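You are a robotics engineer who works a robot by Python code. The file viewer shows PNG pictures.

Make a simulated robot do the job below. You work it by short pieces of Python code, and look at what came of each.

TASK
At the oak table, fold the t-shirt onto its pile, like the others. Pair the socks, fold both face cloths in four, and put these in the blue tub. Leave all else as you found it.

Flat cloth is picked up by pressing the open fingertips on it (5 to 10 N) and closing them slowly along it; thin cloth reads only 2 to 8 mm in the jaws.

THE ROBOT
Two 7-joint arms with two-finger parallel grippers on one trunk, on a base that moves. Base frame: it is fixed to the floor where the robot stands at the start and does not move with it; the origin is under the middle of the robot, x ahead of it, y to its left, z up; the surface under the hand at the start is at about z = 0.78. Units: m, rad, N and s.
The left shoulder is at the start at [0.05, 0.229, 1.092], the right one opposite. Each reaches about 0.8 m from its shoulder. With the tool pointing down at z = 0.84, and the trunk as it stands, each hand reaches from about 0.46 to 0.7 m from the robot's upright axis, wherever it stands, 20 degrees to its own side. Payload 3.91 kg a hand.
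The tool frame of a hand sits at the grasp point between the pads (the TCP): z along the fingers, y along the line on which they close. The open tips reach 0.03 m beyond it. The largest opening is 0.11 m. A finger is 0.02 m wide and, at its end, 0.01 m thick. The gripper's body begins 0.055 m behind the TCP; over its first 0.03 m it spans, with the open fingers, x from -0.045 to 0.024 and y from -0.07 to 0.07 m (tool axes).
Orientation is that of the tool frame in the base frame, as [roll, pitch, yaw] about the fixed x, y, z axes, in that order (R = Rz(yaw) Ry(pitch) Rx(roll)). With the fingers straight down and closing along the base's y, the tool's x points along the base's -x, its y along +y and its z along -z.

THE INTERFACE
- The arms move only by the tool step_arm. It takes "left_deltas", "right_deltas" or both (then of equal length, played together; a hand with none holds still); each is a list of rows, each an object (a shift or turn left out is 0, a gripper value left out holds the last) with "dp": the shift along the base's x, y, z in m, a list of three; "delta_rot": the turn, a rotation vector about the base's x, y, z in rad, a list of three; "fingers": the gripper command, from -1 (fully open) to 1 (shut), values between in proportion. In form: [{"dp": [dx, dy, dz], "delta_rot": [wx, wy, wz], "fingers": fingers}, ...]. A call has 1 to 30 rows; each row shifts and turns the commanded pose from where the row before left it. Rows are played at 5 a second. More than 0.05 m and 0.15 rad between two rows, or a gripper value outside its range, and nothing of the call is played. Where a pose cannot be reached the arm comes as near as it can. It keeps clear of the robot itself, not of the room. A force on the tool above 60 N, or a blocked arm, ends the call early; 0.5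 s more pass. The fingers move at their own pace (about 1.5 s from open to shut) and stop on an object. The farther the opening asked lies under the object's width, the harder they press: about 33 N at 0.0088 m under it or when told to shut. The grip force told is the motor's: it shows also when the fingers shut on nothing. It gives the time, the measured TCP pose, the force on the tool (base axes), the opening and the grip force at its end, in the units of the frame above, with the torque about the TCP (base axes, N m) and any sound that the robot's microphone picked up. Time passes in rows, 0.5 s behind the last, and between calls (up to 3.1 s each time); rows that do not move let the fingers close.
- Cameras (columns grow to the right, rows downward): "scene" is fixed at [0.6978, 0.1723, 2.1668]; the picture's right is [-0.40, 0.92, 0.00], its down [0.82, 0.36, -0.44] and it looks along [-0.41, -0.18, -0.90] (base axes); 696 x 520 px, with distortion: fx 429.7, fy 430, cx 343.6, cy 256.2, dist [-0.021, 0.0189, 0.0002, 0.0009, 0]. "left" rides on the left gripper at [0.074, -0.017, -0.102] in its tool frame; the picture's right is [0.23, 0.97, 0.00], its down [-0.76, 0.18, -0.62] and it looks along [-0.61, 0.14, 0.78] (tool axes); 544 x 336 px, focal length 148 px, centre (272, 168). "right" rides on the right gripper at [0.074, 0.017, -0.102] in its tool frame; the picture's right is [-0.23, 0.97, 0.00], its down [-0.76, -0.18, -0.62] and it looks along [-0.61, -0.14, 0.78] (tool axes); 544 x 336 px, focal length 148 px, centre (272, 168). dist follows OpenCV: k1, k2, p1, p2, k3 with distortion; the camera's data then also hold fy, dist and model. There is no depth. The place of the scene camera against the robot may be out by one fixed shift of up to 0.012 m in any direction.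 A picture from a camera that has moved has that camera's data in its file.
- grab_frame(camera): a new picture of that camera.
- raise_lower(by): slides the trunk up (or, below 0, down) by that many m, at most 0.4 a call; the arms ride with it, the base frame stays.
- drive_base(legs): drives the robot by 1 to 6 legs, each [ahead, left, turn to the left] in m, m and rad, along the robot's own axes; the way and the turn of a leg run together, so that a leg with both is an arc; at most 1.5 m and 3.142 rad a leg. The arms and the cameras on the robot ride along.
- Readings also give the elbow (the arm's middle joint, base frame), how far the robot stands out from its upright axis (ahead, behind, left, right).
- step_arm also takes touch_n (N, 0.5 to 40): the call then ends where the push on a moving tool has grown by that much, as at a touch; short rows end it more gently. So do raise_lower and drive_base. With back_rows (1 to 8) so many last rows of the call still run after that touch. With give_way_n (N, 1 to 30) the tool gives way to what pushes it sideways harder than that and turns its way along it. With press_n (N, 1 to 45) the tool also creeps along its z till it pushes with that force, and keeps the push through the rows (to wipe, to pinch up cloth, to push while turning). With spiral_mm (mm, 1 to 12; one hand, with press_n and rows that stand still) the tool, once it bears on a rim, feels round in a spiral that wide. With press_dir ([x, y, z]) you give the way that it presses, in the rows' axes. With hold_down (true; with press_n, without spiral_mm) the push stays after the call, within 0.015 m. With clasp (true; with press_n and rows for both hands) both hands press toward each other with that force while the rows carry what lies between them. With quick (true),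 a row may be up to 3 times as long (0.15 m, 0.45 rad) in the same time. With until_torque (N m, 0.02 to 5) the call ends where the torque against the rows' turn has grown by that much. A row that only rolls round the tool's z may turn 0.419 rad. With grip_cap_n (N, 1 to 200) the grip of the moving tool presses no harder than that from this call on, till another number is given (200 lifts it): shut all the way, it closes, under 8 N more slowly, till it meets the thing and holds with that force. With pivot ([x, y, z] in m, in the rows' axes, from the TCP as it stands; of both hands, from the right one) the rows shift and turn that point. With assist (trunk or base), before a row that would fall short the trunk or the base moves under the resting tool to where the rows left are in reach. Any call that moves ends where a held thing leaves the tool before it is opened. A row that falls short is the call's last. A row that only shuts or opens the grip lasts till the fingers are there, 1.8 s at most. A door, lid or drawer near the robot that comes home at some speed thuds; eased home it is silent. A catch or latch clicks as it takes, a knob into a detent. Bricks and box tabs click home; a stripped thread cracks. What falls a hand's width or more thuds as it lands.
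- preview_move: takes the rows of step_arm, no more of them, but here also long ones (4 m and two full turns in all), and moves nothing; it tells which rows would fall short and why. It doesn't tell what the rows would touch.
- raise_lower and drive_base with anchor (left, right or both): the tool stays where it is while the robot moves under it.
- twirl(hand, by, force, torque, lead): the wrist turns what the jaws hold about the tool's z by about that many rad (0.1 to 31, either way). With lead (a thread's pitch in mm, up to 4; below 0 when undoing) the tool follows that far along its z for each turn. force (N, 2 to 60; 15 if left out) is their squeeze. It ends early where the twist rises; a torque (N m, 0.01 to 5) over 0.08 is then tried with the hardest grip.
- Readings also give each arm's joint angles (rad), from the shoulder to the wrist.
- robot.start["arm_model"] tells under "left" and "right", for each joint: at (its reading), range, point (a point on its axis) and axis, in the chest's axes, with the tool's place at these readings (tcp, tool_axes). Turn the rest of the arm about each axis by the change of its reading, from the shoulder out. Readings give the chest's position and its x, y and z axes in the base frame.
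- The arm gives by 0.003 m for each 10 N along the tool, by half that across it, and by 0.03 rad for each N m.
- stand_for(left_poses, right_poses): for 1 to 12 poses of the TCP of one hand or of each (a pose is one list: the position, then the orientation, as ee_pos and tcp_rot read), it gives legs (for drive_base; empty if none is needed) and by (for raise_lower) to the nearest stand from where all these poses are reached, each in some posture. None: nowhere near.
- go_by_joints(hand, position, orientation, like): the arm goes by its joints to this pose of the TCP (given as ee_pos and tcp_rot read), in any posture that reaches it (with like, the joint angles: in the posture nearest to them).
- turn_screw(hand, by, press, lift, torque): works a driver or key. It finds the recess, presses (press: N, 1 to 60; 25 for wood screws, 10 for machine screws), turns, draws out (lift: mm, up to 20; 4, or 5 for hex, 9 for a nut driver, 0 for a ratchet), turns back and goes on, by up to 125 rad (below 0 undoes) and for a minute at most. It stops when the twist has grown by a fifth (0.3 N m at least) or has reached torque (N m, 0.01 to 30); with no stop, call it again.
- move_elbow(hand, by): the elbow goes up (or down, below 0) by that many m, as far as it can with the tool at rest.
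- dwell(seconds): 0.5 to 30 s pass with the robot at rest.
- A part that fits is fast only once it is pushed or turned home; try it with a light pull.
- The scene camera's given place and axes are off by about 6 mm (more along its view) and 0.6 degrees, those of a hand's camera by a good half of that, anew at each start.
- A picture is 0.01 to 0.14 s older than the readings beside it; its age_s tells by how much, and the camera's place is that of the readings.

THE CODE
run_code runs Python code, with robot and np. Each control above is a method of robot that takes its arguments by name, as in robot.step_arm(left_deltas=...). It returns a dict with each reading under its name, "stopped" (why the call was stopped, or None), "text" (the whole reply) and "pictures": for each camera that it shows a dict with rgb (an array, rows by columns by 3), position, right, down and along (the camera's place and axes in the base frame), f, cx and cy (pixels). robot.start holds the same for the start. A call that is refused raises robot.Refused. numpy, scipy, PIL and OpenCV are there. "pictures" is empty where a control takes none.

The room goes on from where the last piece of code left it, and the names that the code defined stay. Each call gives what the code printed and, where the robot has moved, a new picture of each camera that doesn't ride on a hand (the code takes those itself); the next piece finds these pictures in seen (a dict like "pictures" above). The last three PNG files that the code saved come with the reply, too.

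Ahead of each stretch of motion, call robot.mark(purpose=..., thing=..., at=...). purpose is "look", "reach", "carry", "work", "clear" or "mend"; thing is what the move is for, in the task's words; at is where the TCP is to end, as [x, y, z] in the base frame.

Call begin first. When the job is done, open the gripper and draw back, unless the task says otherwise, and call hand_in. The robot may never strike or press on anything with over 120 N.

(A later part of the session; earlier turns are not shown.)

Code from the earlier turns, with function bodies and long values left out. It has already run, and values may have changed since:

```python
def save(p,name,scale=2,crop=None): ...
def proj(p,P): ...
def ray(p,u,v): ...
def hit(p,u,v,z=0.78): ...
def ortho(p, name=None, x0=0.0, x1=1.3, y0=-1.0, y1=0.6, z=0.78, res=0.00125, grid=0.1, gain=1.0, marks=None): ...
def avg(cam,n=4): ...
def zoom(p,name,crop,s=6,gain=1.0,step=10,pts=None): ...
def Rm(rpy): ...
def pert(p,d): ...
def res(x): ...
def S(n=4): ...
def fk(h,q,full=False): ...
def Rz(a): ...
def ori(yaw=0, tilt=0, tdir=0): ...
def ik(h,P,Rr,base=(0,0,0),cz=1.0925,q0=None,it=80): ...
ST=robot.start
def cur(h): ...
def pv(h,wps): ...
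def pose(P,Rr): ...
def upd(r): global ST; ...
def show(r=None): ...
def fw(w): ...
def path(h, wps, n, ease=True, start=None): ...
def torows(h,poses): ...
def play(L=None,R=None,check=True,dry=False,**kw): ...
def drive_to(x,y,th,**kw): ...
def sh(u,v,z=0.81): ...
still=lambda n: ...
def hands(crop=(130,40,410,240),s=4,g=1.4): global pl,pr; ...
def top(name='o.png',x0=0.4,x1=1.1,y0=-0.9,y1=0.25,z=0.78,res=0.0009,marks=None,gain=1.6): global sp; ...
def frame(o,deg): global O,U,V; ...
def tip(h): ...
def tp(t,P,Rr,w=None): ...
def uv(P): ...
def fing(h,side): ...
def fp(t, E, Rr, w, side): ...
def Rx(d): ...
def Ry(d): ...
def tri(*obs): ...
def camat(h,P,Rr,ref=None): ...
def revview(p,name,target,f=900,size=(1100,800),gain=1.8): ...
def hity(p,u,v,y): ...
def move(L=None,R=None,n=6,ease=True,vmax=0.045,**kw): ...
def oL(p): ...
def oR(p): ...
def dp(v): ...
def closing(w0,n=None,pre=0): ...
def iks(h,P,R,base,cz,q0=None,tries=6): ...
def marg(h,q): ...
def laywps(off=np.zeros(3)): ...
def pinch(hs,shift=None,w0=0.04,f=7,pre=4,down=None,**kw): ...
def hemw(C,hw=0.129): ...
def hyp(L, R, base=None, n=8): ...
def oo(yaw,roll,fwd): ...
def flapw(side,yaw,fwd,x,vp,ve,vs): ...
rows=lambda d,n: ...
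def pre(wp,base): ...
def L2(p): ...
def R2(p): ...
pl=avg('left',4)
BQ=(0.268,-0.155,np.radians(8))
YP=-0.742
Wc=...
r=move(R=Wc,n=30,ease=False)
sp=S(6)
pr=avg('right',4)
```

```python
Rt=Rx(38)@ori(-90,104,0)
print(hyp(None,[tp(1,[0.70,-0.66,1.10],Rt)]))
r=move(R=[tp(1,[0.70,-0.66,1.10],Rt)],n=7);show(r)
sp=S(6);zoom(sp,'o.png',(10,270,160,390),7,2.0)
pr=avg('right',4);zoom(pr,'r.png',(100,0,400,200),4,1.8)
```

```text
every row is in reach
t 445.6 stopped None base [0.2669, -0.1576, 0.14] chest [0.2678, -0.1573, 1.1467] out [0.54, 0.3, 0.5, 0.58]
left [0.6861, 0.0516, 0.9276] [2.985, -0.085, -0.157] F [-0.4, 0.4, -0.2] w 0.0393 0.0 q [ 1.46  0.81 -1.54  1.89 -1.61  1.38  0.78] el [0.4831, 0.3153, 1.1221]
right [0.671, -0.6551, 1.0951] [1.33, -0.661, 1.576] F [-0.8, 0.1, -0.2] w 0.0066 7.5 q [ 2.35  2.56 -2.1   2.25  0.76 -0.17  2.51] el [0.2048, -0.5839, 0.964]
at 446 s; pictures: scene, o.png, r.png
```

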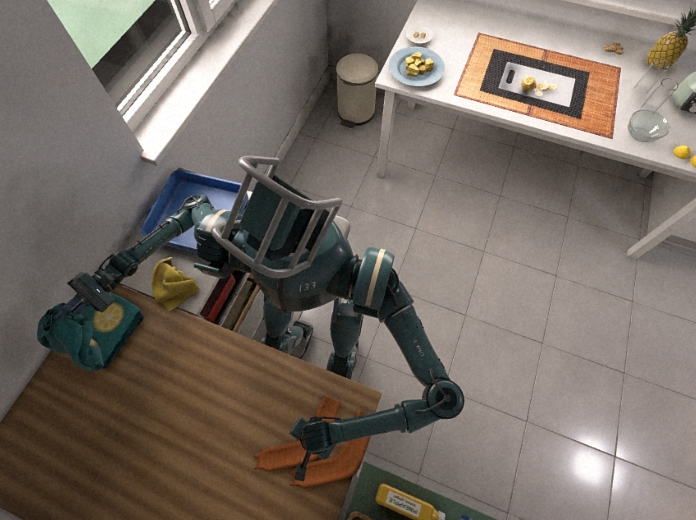

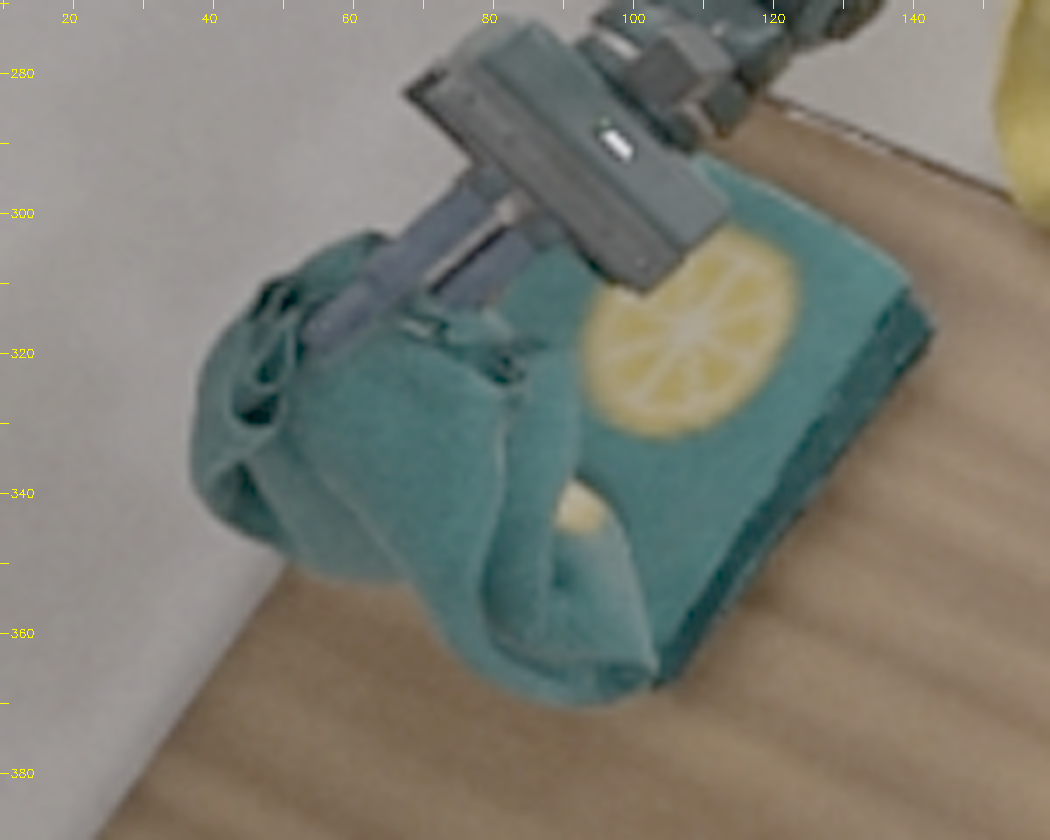

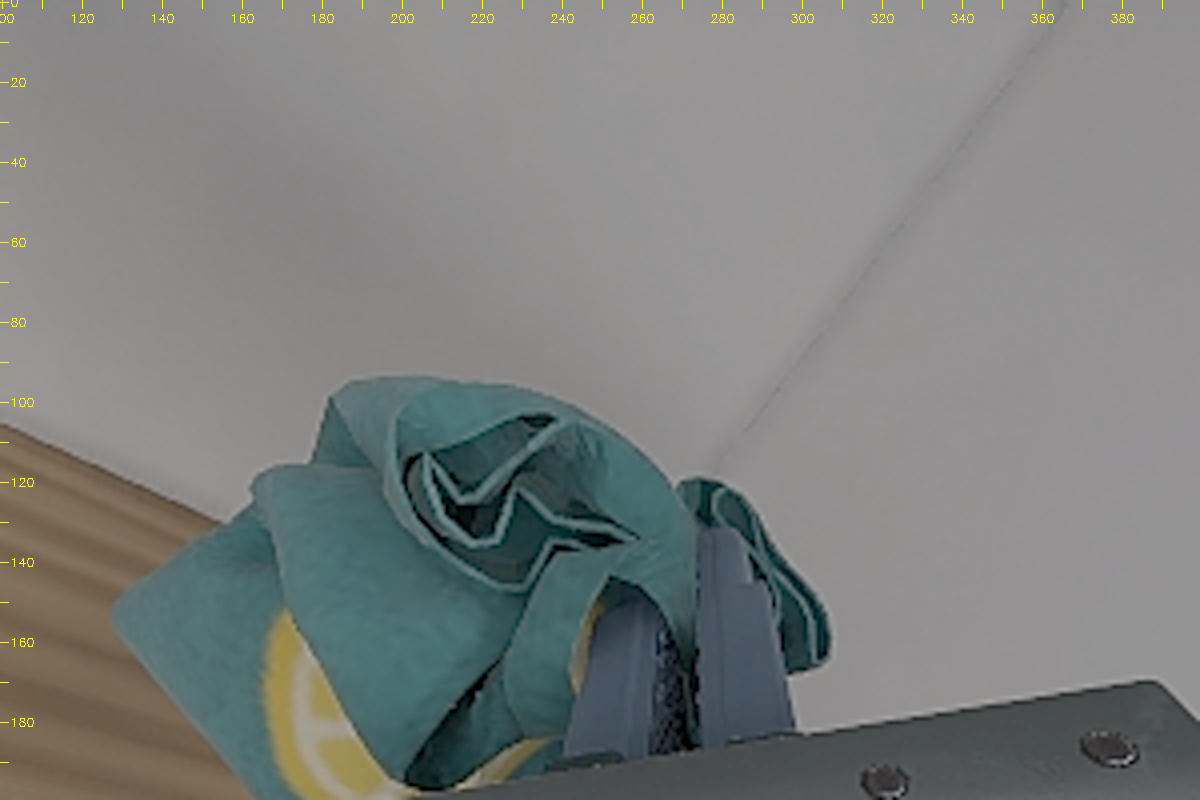

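```python
RB=ori(-90,75,0);TB=np.array([0.80,-0.42,1.02])
tg=[TB+[0,-0.02,0.03],TB+[0.04,-0.05,-0.03],TB+[0.0,-0.08,-0.02]]
for o in (ori(200,50,-70),ori(240,50,-70),ori(160,50,-70),ori(110,50,-70),ori(120,40,-75)):
    Ws=[tp(0,TB+[0.005,0.07,0.075],o),tp(0,TB+[0.0,0.0,0.028],o),tp(0,TB+[0.0,-0.07,0.0],o)]
    c=camat('left',Ws[0][1],o,pl)
    print(c['position'].round(3),proj(c,tg).round().tolist(),hyp(Ws,[tp(0,TB,RB)]*3))
```

```text
[ 0.734 -0.342  1.252] [[181.0, 11.0], [179.0, -11.0], [209.0, 38.0]] left hand would fall short: row 3 (row 3: joint 2 at its end (1 is at the shoulder); short by 0.057 m and 0.0 rad; no clear posture reaches the last pose from here; it does with the base 0.0 m ahead and -0.1 to the left; with assist the robot looks for a place from which the rows are in reach)
right hand would fall short: row 1, 2, 3 (row 1: joint 3, 7 at its end (1 is at the shoulder); short by 0.078 m and 0.227 rad; another posture of the arm reaches the last pose; with assist the robot looks for a place from which the rows are in reach)
[ 0.812 -0.326  1.266] [[158.0, 21.0], [174.0, -13.0], [183.0, 40.0]] left hand would fall short: row 3 (row 3: joint 2 at its end (1 is at the shoulder); short by 0.057 m and 0.0 rad; no clear posture reaches the last pose from here; it does with the base 0.0 m ahead and -0.1 to the left; with assist the robot looks for a place from which the rows are in reach)
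right hand would fall short: row 1, 2, 3 (row 1: joint 3, 7 at its end (1 is at the shoulder); short by 0.078 m and 0.227 rad; another posture of the arm reaches the last pose; with assist the robot looks for a place from which the rows are in reach)
[ 0.673 -0.32   1.202] [[189.0, -25.0], [183.0, -14.0], [225.0, 10.0]] left hand would fall short: row 3 (row 3: joint 2 at its end (1 is at the shoulder); short by 0.057 m and 0.0 rad; no clear posture reaches the last pose from here; it does with the base 0.0 m ahead and -0.1 to the left; with assist the robot looks for a place from which the rows are in reach)
right hand would fall short: row 1, 2, 3 (row 1: joint 3, 7 at its end (1 is at the shoulder); short by 0.078 m and 0.227 rad; another posture of the arm reaches the last pose; with assist the robot looks for a place from which the rows are in reach)
[ 0.664 -0.255  1.126] [[164.0, -97.0], [182.0, -22.0], [217.0, -53.0]] left hand would fall short: row 3 (row 3: joint 2 at its end (1 is at the shoulder); short by 0.057 m and 0.0 rad; no clear posture reaches the last pose from here; it does with the base 0.0 m ahead and -0.1 to the left; with assist the robot looks for a place from which the rows are in reach)
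right hand would fall short: row 1, 2, 3 (row 1: joint 3, 7 at its end (1 is at the shoulder); short by 0.078 m and 0.227 rad; another posture of the arm reaches the last pose; with assist the robot looks for a place from which the rows are in reach)
[ 0.667 -0.275  1.167] [[155.0, -127.0], [164.0, -64.0], [208.0, -87.0]] left hand would fall short: row 2, 3 (row 2: joint 2 at its end (1 is at the shoulder); short by 0.031 m and 0.0 rad; no clear posture reaches the last pose from here; it does with the base 0.071 m ahead and -0.071 to the left; with assist the robot looks for a place from which the rows are in reach)
right hand would fall short: row 1, 2, 3 (row 1: joint 3, 7 at its end (1 is at the shoulder); short by 0.078 m and 0.227 rad; another posture of the arm reaches the last pose; with assist the robot looks for a place from which the rows are in reach)
at 446 s; pictures: scene
```

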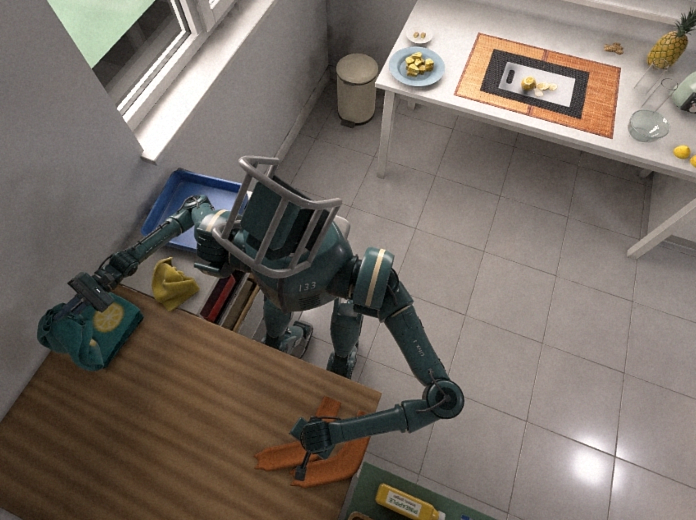

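```python
AZ=68
RB=ori(AZ-90,58,AZ);TB=np.array([0.745,-0.33,1.04])
ex=np.array([np.cos(np.radians(AZ-90)),np.sin(np.radians(AZ-90)),0]);ez=RB[:,2];eu=RB[:,1]*np.sign(RB[2,1])
Wr=[tp(0.25,[0.69,-0.655,1.08],ori(-90,78,0)),tp(0.55,[0.73,-0.55,1.07],ori(-68,52,22)),tp(1,TB,RB)]
Rp=path('right',Wr,22,ease=False)
print(robot.preview_move(right_deltas=torows('right',Rp)[0])['text'])
tg=[TB+0.02*ex+0.03*eu,TB+0.05*ex+[0,0.03,-0.05],TB+0.08*ex]
for o in (ori(180,45,-85),ori(220,45,-85),ori(250,45,-85),ori(200,30,-85)):
    Ws=[tp(0,TB+0.09*eu+[0,0.05,0],o),tp(0,TB+0.022*eu+0.01*ez,o),tp(0,TB+0.075*ex+0.01*ez,o)]
    c=camat('left',Ws[0][1],o,pl)
    print(c['position'].round(3),proj(c,tg).round().tolist(),hyp([(0,)+cur('left')+(None,)]*3+Ws,Wr+[Wr[-1]]*3))
```

```text
every row is in reach
[ 0.688 -0.22   1.271] [[169.0, -51.0], [133.0, -47.0], [171.0, -121.0]] every row is in reach
[ 0.767 -0.231  1.289] [[174.0, -19.0], [139.0, -77.0], [212.0, -62.0]] every row is in reach
[ 0.825 -0.213  1.276] [[169.0, -4.0], [156.0, -84.0], [222.0, -16.0]] every row is in reach
[ 0.73  -0.274  1.281] [[198.0, -32.0], [176.0, -54.0], [231.0, -94.0]] left hand would fall short: row 6 (row 6: joint 2 at its end (1 is at the shoulder); short by 0.017 m and 0.0 rad; no clear posture reaches the last pose from here; it does with the base 0.1 m ahead and 0.0 to the left; it does with the tool turned by [-0.105, -0.209, 0.122] rad about the base axes; with assist the robot looks for a place from which the rows are in reach)
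at 446 s; pictures: scene
```

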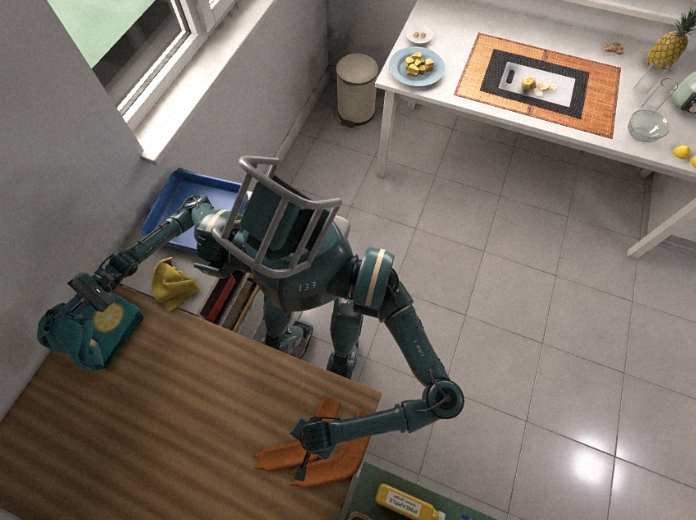

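```python
pl=avg('left',1)
for o in (ori(180,45,-85),ori(220,45,-85),ori(255,45,-85)):
    W0=tp(0,TB+0.03*eu+[0.0,0.10,0.0],o);c=camat('left',W0[1],o,pl)
    print(c['position'].round(3),proj(c,tg).round().tolist())
OLb=ori(215,45,-85)
robot.mark(purpose='mend',thing='t-shirt',at=[float(v) for v in TB])
r=move(L=[tp(0.4,[0.70,0.0,0.98],ori(185,22,-85),0.02),tp(1,TB+0.03*eu+[0.0,0.10,0.0],OLb,0.014)],R=Wr,n=22,ease=False);show(r)
sp=S(8);u,v=proj(sp,[TB])[0].astype(int);zoom(sp,'o.png',(u-50,v-50,u+70,v+50),9,2.0)
pl=avg('left',6);zoom(pl,'l.png',(130,0,400,200),4.5,1.8)
pr=avg('right',4);zoom(pr,'r.png',(100,0,400,200),4,1.8)
```

```text
[ 0.816 -0.109  1.151] [[326.0, 119.0], [288.0, 88.0], [335.0, 78.0]]
[ 0.789 -0.079  1.119] [[307.0, 149.0], [294.0, 104.0], [327.0, 124.0]]
[ 0.747 -0.069  1.106] [[282.0, 161.0], [291.0, 117.0], [304.0, 149.0]]
t 451.2 stopped None base [0.2669, -0.1575, 0.14] chest [0.2678, -0.1572, 1.1467] out [0.56, 0.3, 0.36, 0.53]
left [0.7494, -0.1939, 1.087] [2.428, 0.361, 0.475] F [-0.7, 0.0, -0.5] w 0.0143 0.1 q [ 1.56  0.28 -1.32  1.48 -1.27  1.1   1.63] el [0.578, 0.183, 1.148]
right [0.7345, -0.3538, 1.0559] [2.129, 0.004, 2.754] F [-0.1, -0.4, -0.2] w 0.0065 6.9 q [-0.28  2.31 -0.16  2.06  0.56  0.59  2.7 ] el [0.4547, -0.595, 1.3409]
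at 454 s; pictures: scene, o.png, l.png, r.png
```

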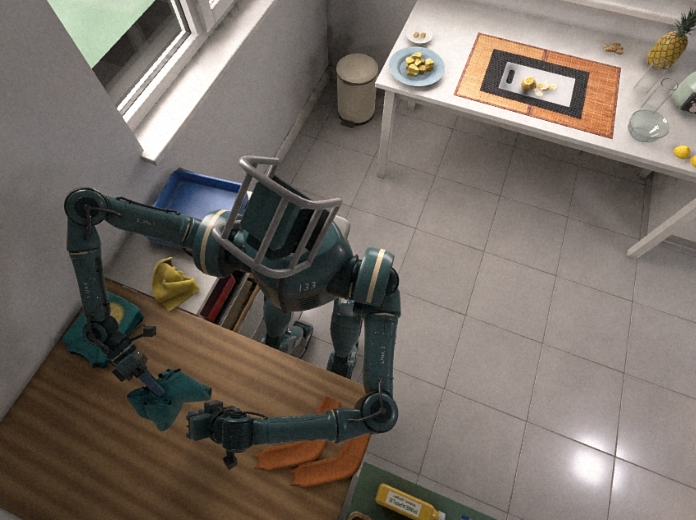

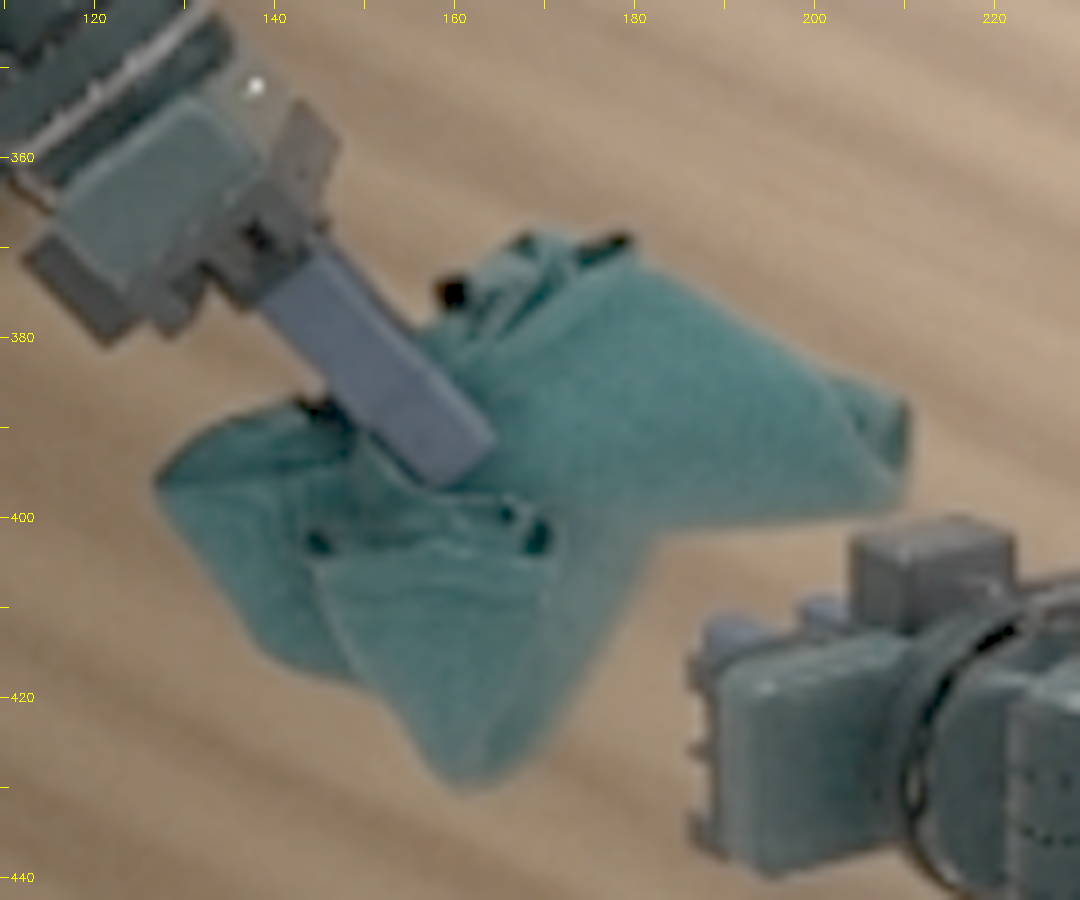

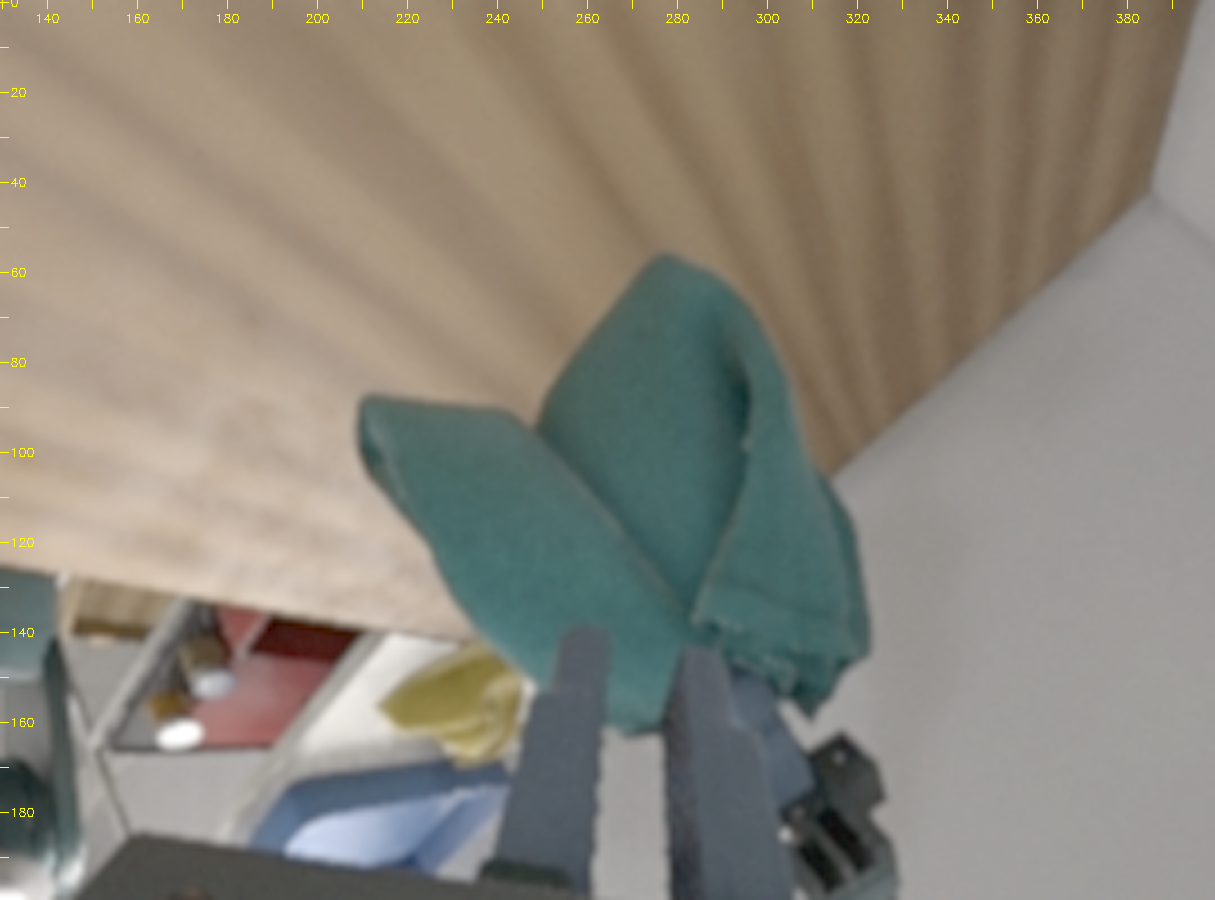

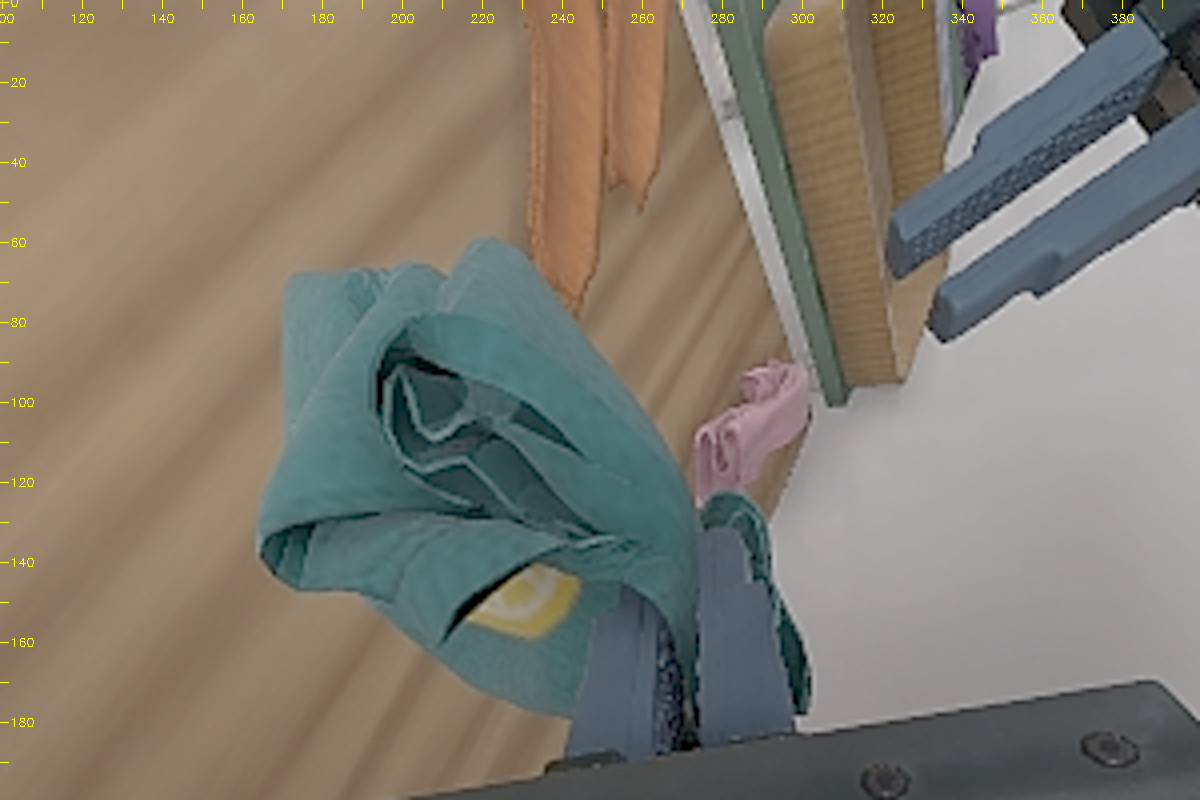

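```python
print('corner',tri((sp,(171,402)),(pl,(285,136))))
print('corner w/ right',tri((sp,(170,401)),(pr,(276,123))))
print('outer top',tri((sp,(144,403)),(pl,(318,146))))
print('bottom corner +x',tri((sp,(162,430)),(pl,(277,57))))
print('bottom corner -x',tri((sp,(210,398)),(pl,(212,88))))
print('valley bottom',tri((sp,(183,403)),(pl,(249,94))))
print('tip',tip('right'),'eu',eu,'ex',ex,'ez',ez)
print('left tip',tip('left'),cur('left')[1])
zoom(pl,'l.png',(235,45,335,165),9,2.2)
```

```text
corner (array([ 0.7506, -0.2967,  1.033 ]), [0.0002, 0.0002])
corner w/ right (array([ 0.7481, -0.3001,  1.03  ]), [0.0023, 0.0023])
outer top (array([ 0.7782, -0.3419,  1.068 ]), [0.0005, 0.0005])
bottom corner +x (array([ 0.8236, -0.3388,  0.8828]), [0.0071, 0.0071])
bottom corner -x (array([ 0.7025, -0.2588,  0.8943]), [0.0013, 0.0013])
valley bottom (array([ 0.7411, -0.3109,  0.9167]), [0.0034, 0.0034])
tip [ 0.74417652 -0.33026535  1.04001023] eu [0.19851125 0.49133259 0.8480481 ] ex [ 0.92718385 -0.37460659  0.        ] ez [ 0.31768441  0.7862965  -0.52991926]
left tip [ 0.75125649 -0.21502643  1.06578143] [[ 0.83197254  0.55135485  0.06188306]
 [ 0.42786028 -0.56658442 -0.70421423]
 [-0.35320995  0.6123642  -0.70728552]]
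at 454 s; pictures: l.png
```

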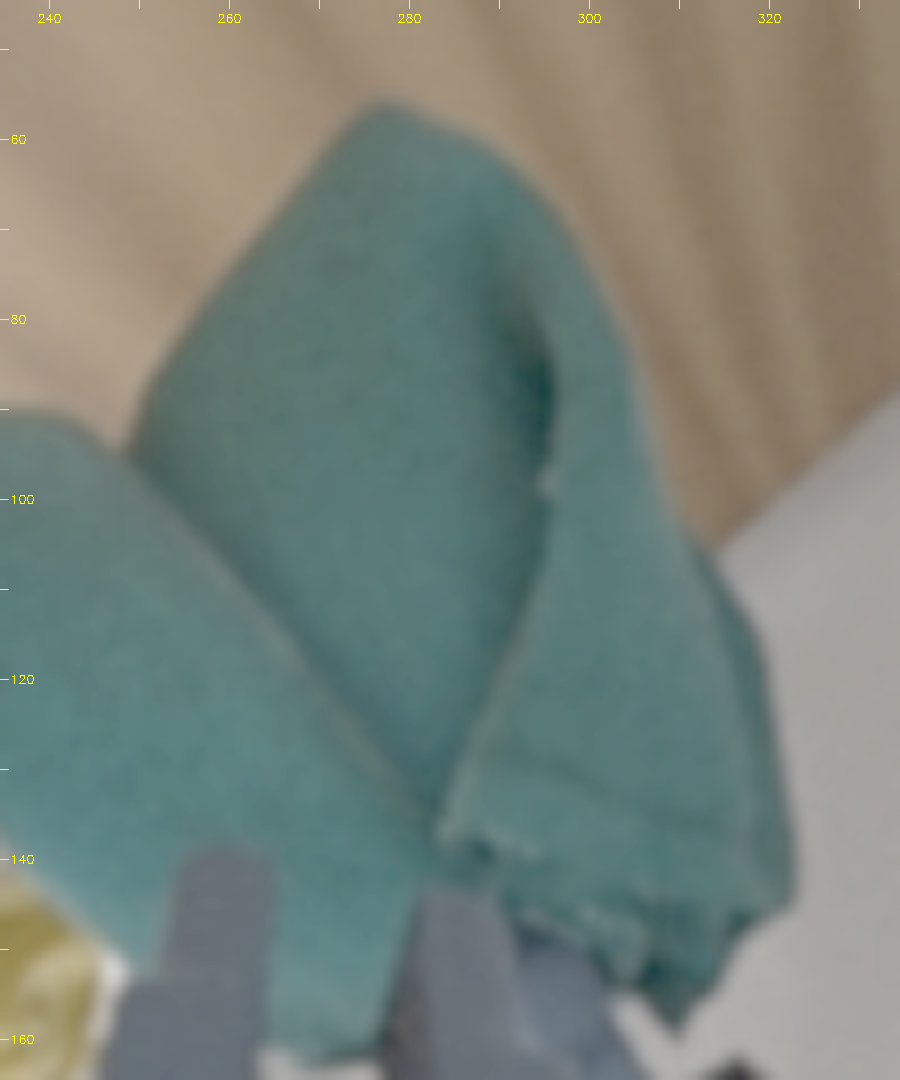

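```python
T0=tip('right')
def PK(a,b,c): return T0+a*ex+b*ez+c*eu
OLc=ori(215,50,-72)
Lw=[tp(0.25,PK(-0.03,0.06,0.02),OLb,0.0),tp(0.42,PK(-0.026,0.040,-0.014),OLb),tp(0.58,PK(0.0,0.036,-0.012),OLb),tp(0.78,PK(0.036,0.028,0.0),ori(215,48,-78)),tp(1,PK(0.075,0.018,-0.008),OLc)]
r=move(L=Lw,n=18,ease=False);show(r)
sp=S(6);u,v=proj(sp,[TB])[0].astype(int);zoom(sp,'o.png',(u-50,v-50,u+70,v+50),9,2.0)
pl=avg('left',4);zoom(pl,'l.png',(130,0,400,200),4.5,1.8)
pr=avg('right',3);zoom(pr,'r.png',(100,0,400,200),4,1.8)
```

```text
t 457.8 stopped None base [0.2669, -0.1576, 0.14] chest [0.2681, -0.1572, 1.1455] out [0.58, 0.3, 0.3, 0.53]
left [0.8101, -0.3259, 1.043] [2.288, 0.227, 0.513] F [-0.5, 0.3, -0.6] w 0.0 25.7 q [ 1.53 -0.13 -1.43  1.06 -1.46  0.83  1.58] el [0.5962, 0.0599, 1.1349]
right [0.7347, -0.354, 1.0558] [2.129, 0.002, 2.754] F [-0.4, -0.4, -0.3] w 0.0065 7.1 q [-0.27  2.32 -0.16  2.06  0.56  0.59  2.7 ] el [0.4541, -0.5951, 1.3411]
at 459 s; pictures: scene, o.png, l.png, r.png
```

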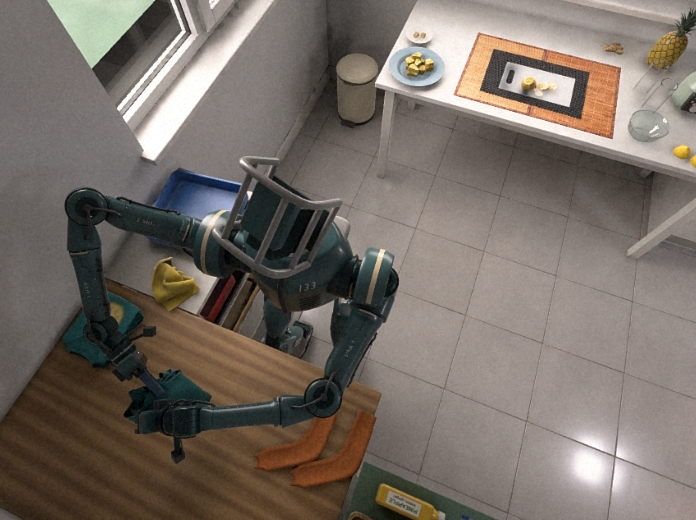

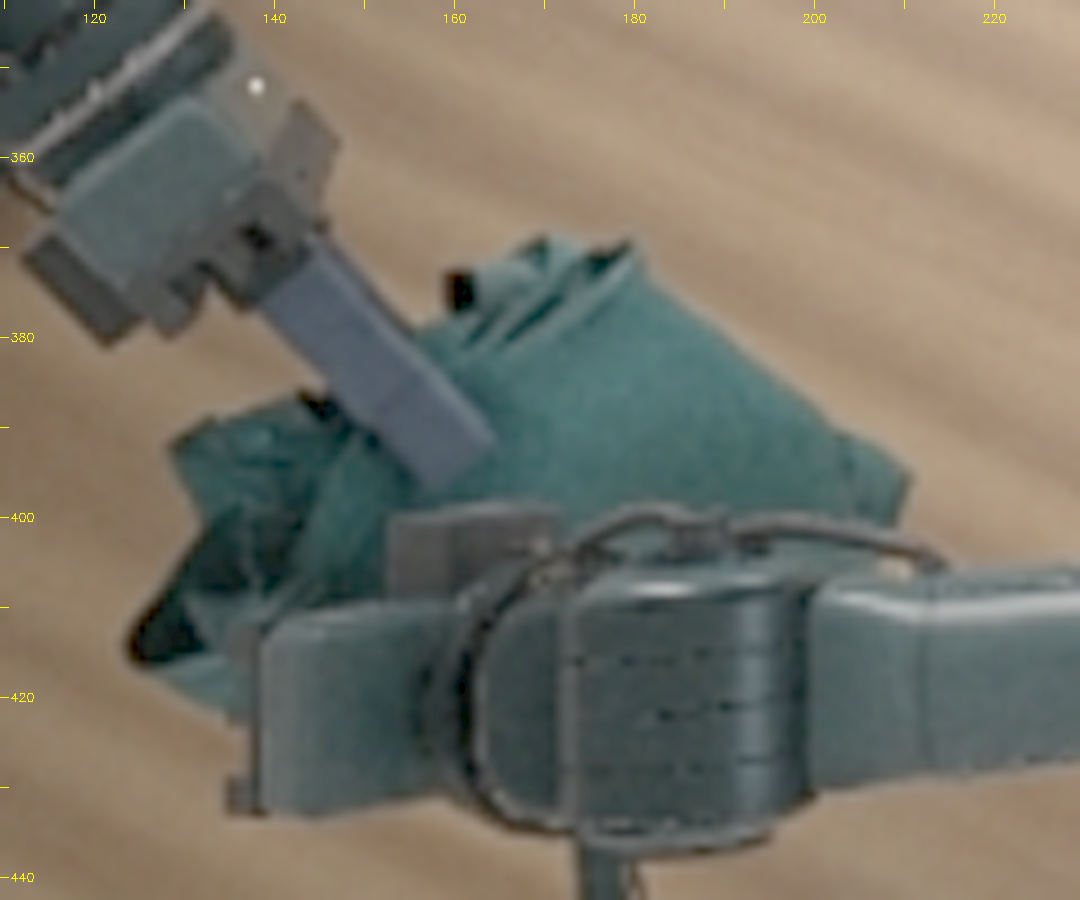

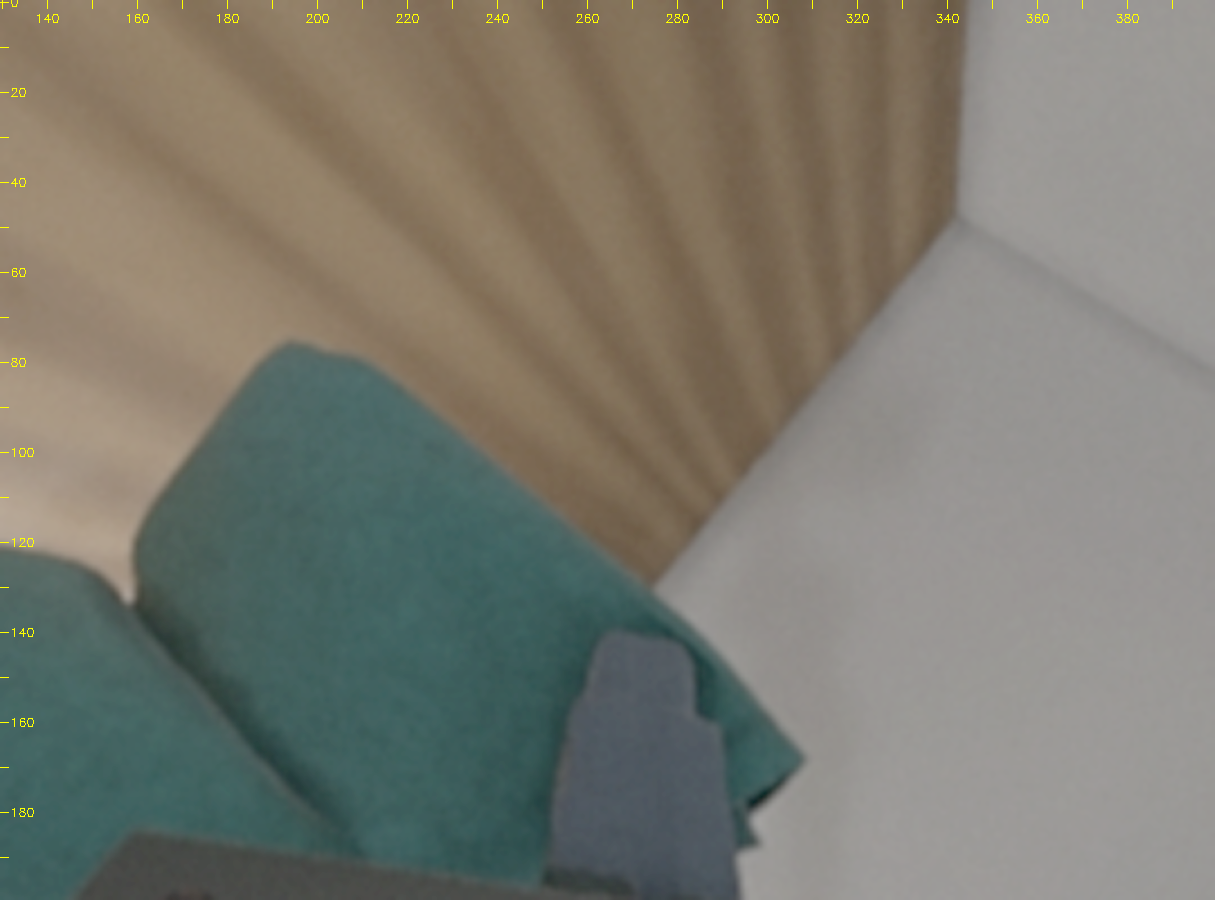

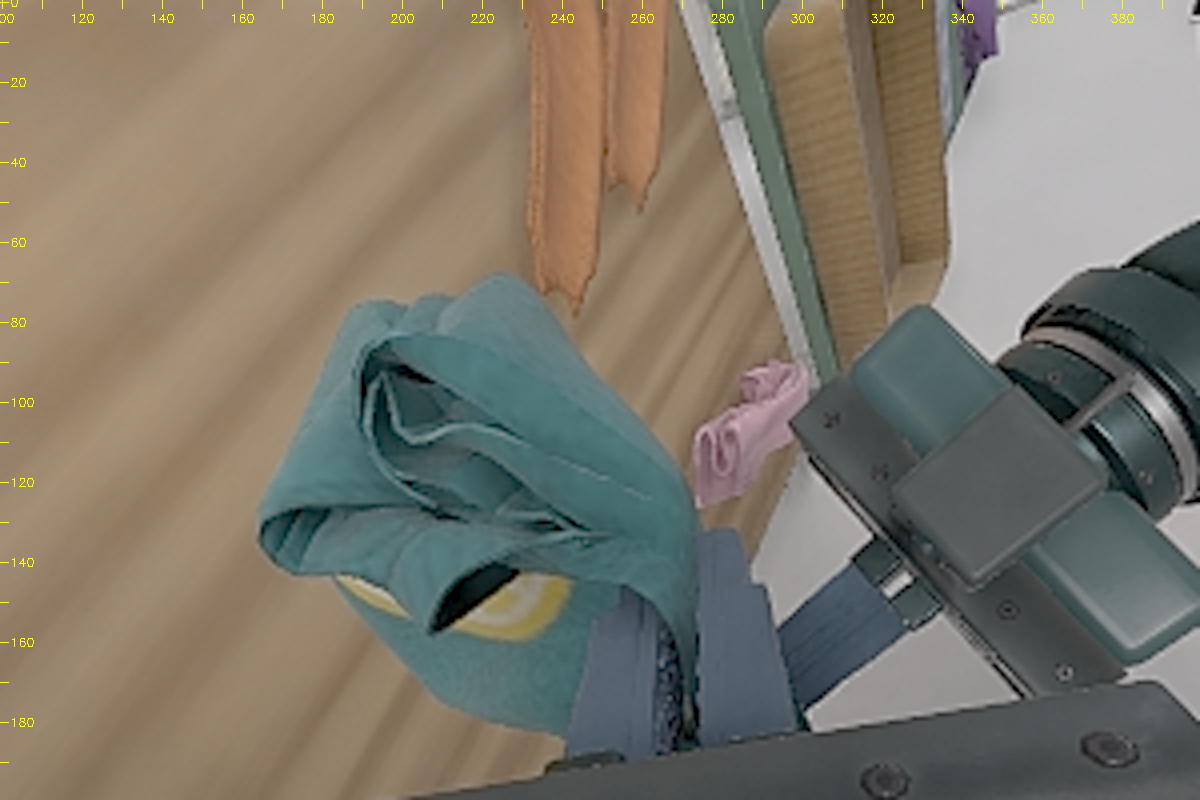

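```python
Lw=[tp(0.3,PK(0.072,0.006,-0.035),OLc),tp(0.5,PK(0.062,-0.004,-0.052),OLc),tp(1,PK(0.05,0.09,0.03),OLb,0.02)]
r=move(L=Lw,n=12,ease=False);show(r)
sp=S(6);u,v=proj(sp,[TB])[0].astype(int);zoom(sp,'o.png',(u-50,v-50,u+70,v+50),9,2.0)
pl=avg('left',4);zoom(pl,'l.png',(130,0,400,200),4.5,1.8)
pr=avg('right',3);zoom(pr,'r.png',(100,0,400,200),4,1.8)
```

```text
t 462.1 stopped None base [0.2669, -0.1576, 0.14] chest [0.268, -0.1574, 1.1455] out [0.62, 0.3, 0.3, 0.53]
left [0.8236, -0.2427, 1.0386] [2.428, 0.356, 0.469] F [-0.4, 0.1, -0.4] w 0.0201 0.1 q [ 1.51 -0.01 -1.34  0.97 -1.25  1.12  1.35] el [0.5962, 0.095, 1.1308]
right [0.7349, -0.3542, 1.0556] [2.128, 0.002, 2.754] F [-0.1, -0.5, -0.4] w 0.0065 6.5 q [-0.27  2.32 -0.16  2.06  0.56  0.59  2.7 ] el [0.454, -0.5949, 1.34]
at 464 s; pictures: scene, o.png, l.png, r.png
```

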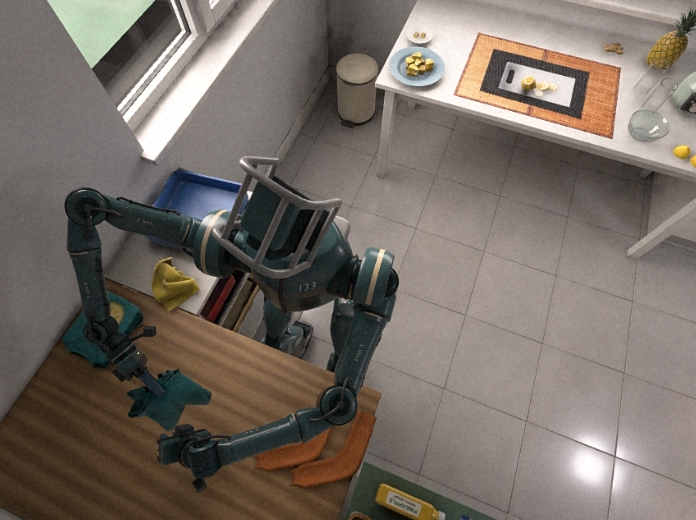

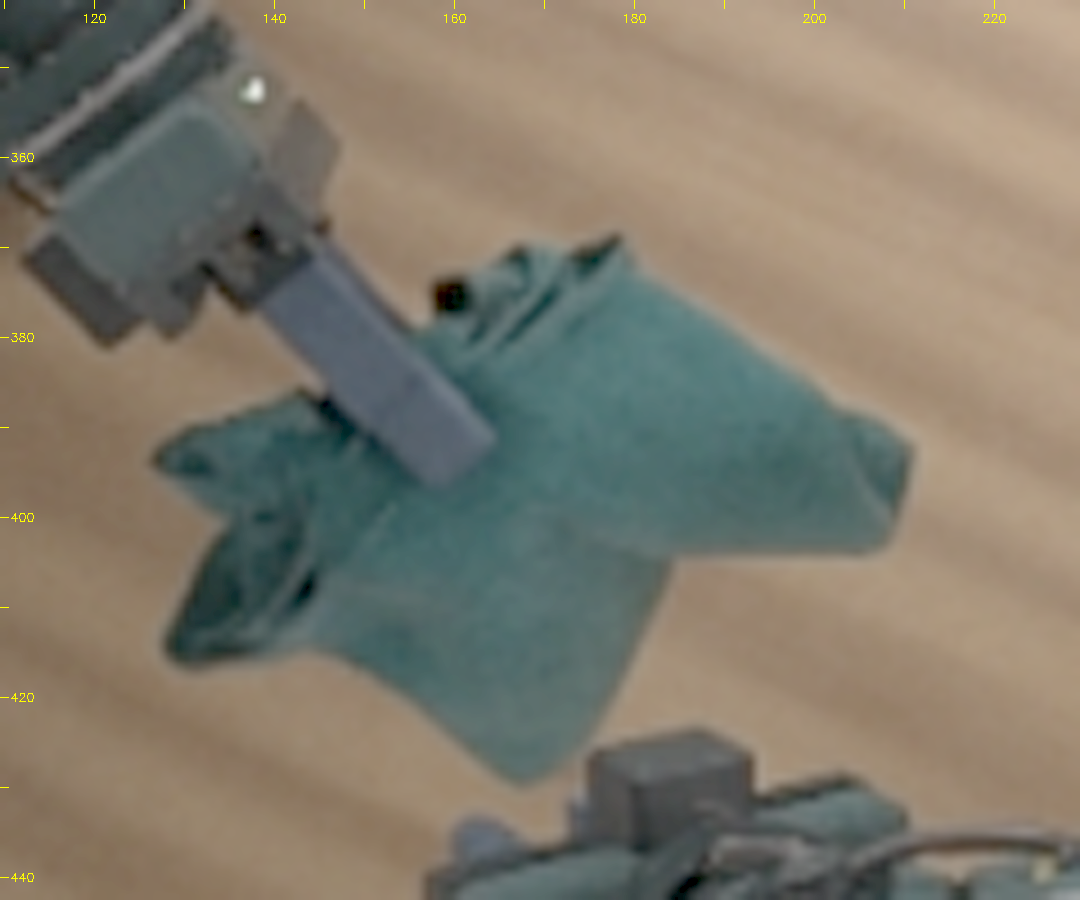

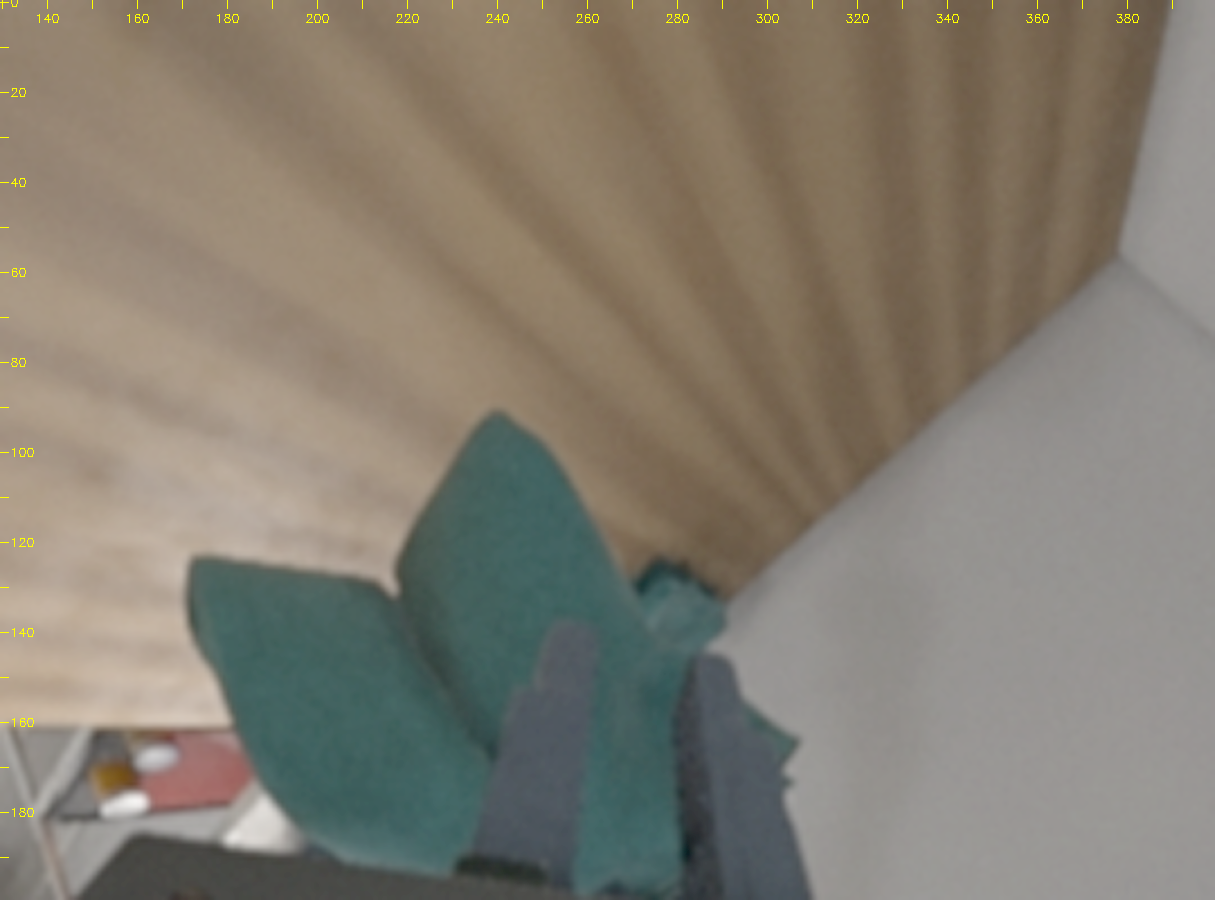

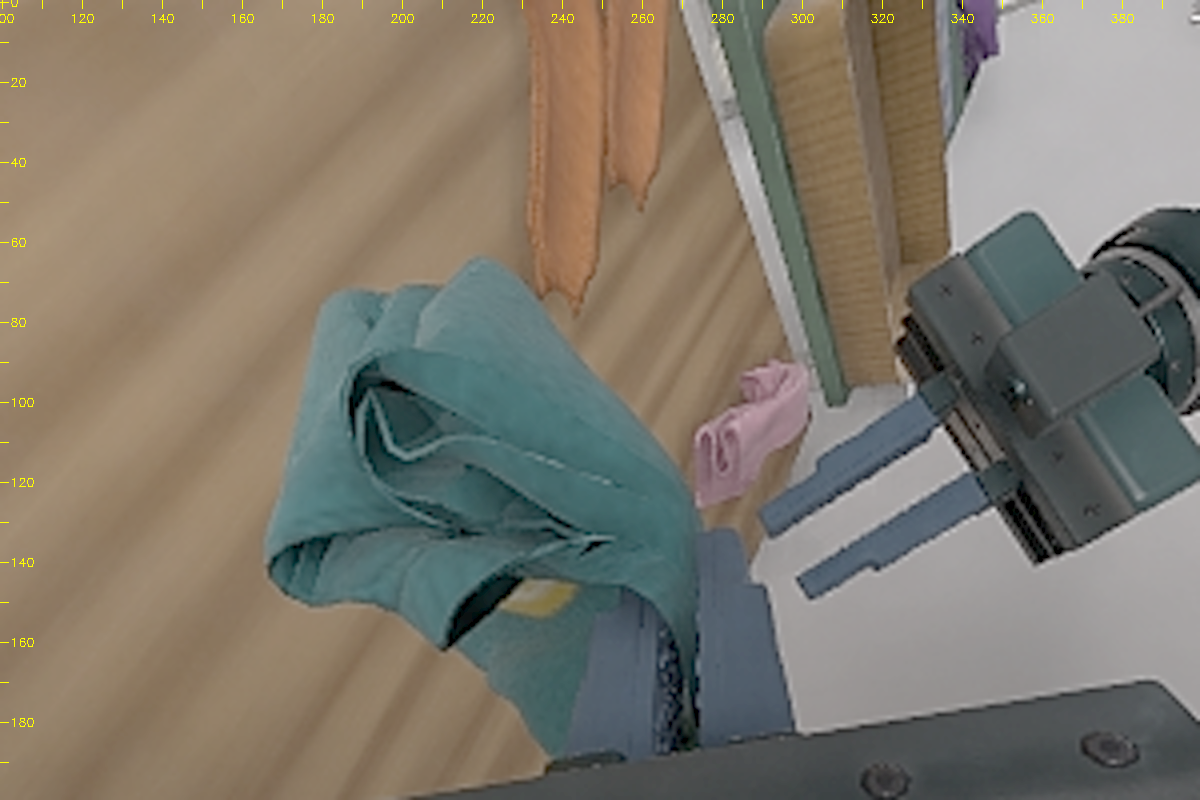

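```python
def prev(h,wl,ns):
    ps=[];st_=None
    for W,n in zip(wl,ns):
        p=path(h,W,n,ease=False,start=st_);ps+=p;st_=p[-1][:2]
    return robot.preview_move(**{h+'_deltas':torows(h,ps)[0]})['text']
W1=[tp(0.4,[0.71,-0.52,1.05],ori(-58,56,32)),tp(0.75,[0.62,-0.68,1.02],ori(-85,56,5)),tp(1,[0.52,YP,0.995],ori(-90,54,0))]
W2=[tp(0.3,[0.58,YP,0.955],ori(-90,50,0)),tp(0.6,[0.65,YP,0.905],ori(-90,30,0)),tp(0.8,[0.69,YP,0.865],ori(-90,0,0)),tp(1,[0.708,YP,0.838],ori(-90,24,180))]
print(prev('right',[W1,W2],[18,12]))
q=np.array(ST['right_joint angles']);B=tuple(ST['robot x, y, heading'])
for P,Rr,_ in path('right',W1,12,ease=False):
    e,q,el=ik('right',P,Rr,B,1.1455,q);print(round(e,3),q.round(2),el.round(2))
```

```text
right hand would fall short: row 27, 28, 29, 30 (row 27: joint 2, 7 at its end (1 is at the shoulder); short by 0.018 m and 0.14 rad; another posture of the arm reaches the last pose; with assist the robot looks for a place from which the rows are in reach)
0.0 [-0.12  2.31 -0.33  2.09  0.56  0.56  2.72] [ 0.42 -0.6   1.35]
0.0 [ 0.03  2.32 -0.5   2.13  0.58  0.53  2.73] [ 0.39 -0.61  1.35]
0.0 [ 0.15  2.35 -0.66  2.15  0.61  0.5   2.72] [ 0.36 -0.61  1.36]
0.0 [ 0.25  2.39 -0.8   2.17  0.64  0.48  2.71] [ 0.34 -0.6   1.36]
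0.0 [ 0.33  2.43 -0.93  2.18  0.67  0.46  2.71] [ 0.32 -0.6   1.36]
0.0 [ 0.4   2.46 -1.06  2.17  0.69  0.46  2.68] [ 0.3  -0.6   1.36]
0.0 [ 0.48  2.48 -1.2   2.15  0.71  0.45  2.65] [ 0.28 -0.6   1.36]
0.0 [ 0.55  2.49 -1.33  2.14  0.73  0.44  2.62] [ 0.26 -0.59  1.35]
0.0 [ 0.62  2.52 -1.45  2.13  0.75  0.42  2.58] [ 0.24 -0.59  1.34]
0.002 [ 0.71  2.54 -1.55  2.08  0.58  0.45  2.69] [ 0.22 -0.59  1.33]
0.0 [ 0.25  2.54 -1.65  2.03  1.15  0.85  2.23] [ 0.32 -0.58  1.38]
0.0 [ 0.27  2.52 -1.77  1.99  1.11  0.91  2.22] [ 0.31 -0.58  1.38]
at 464 s; pictures: scene
```

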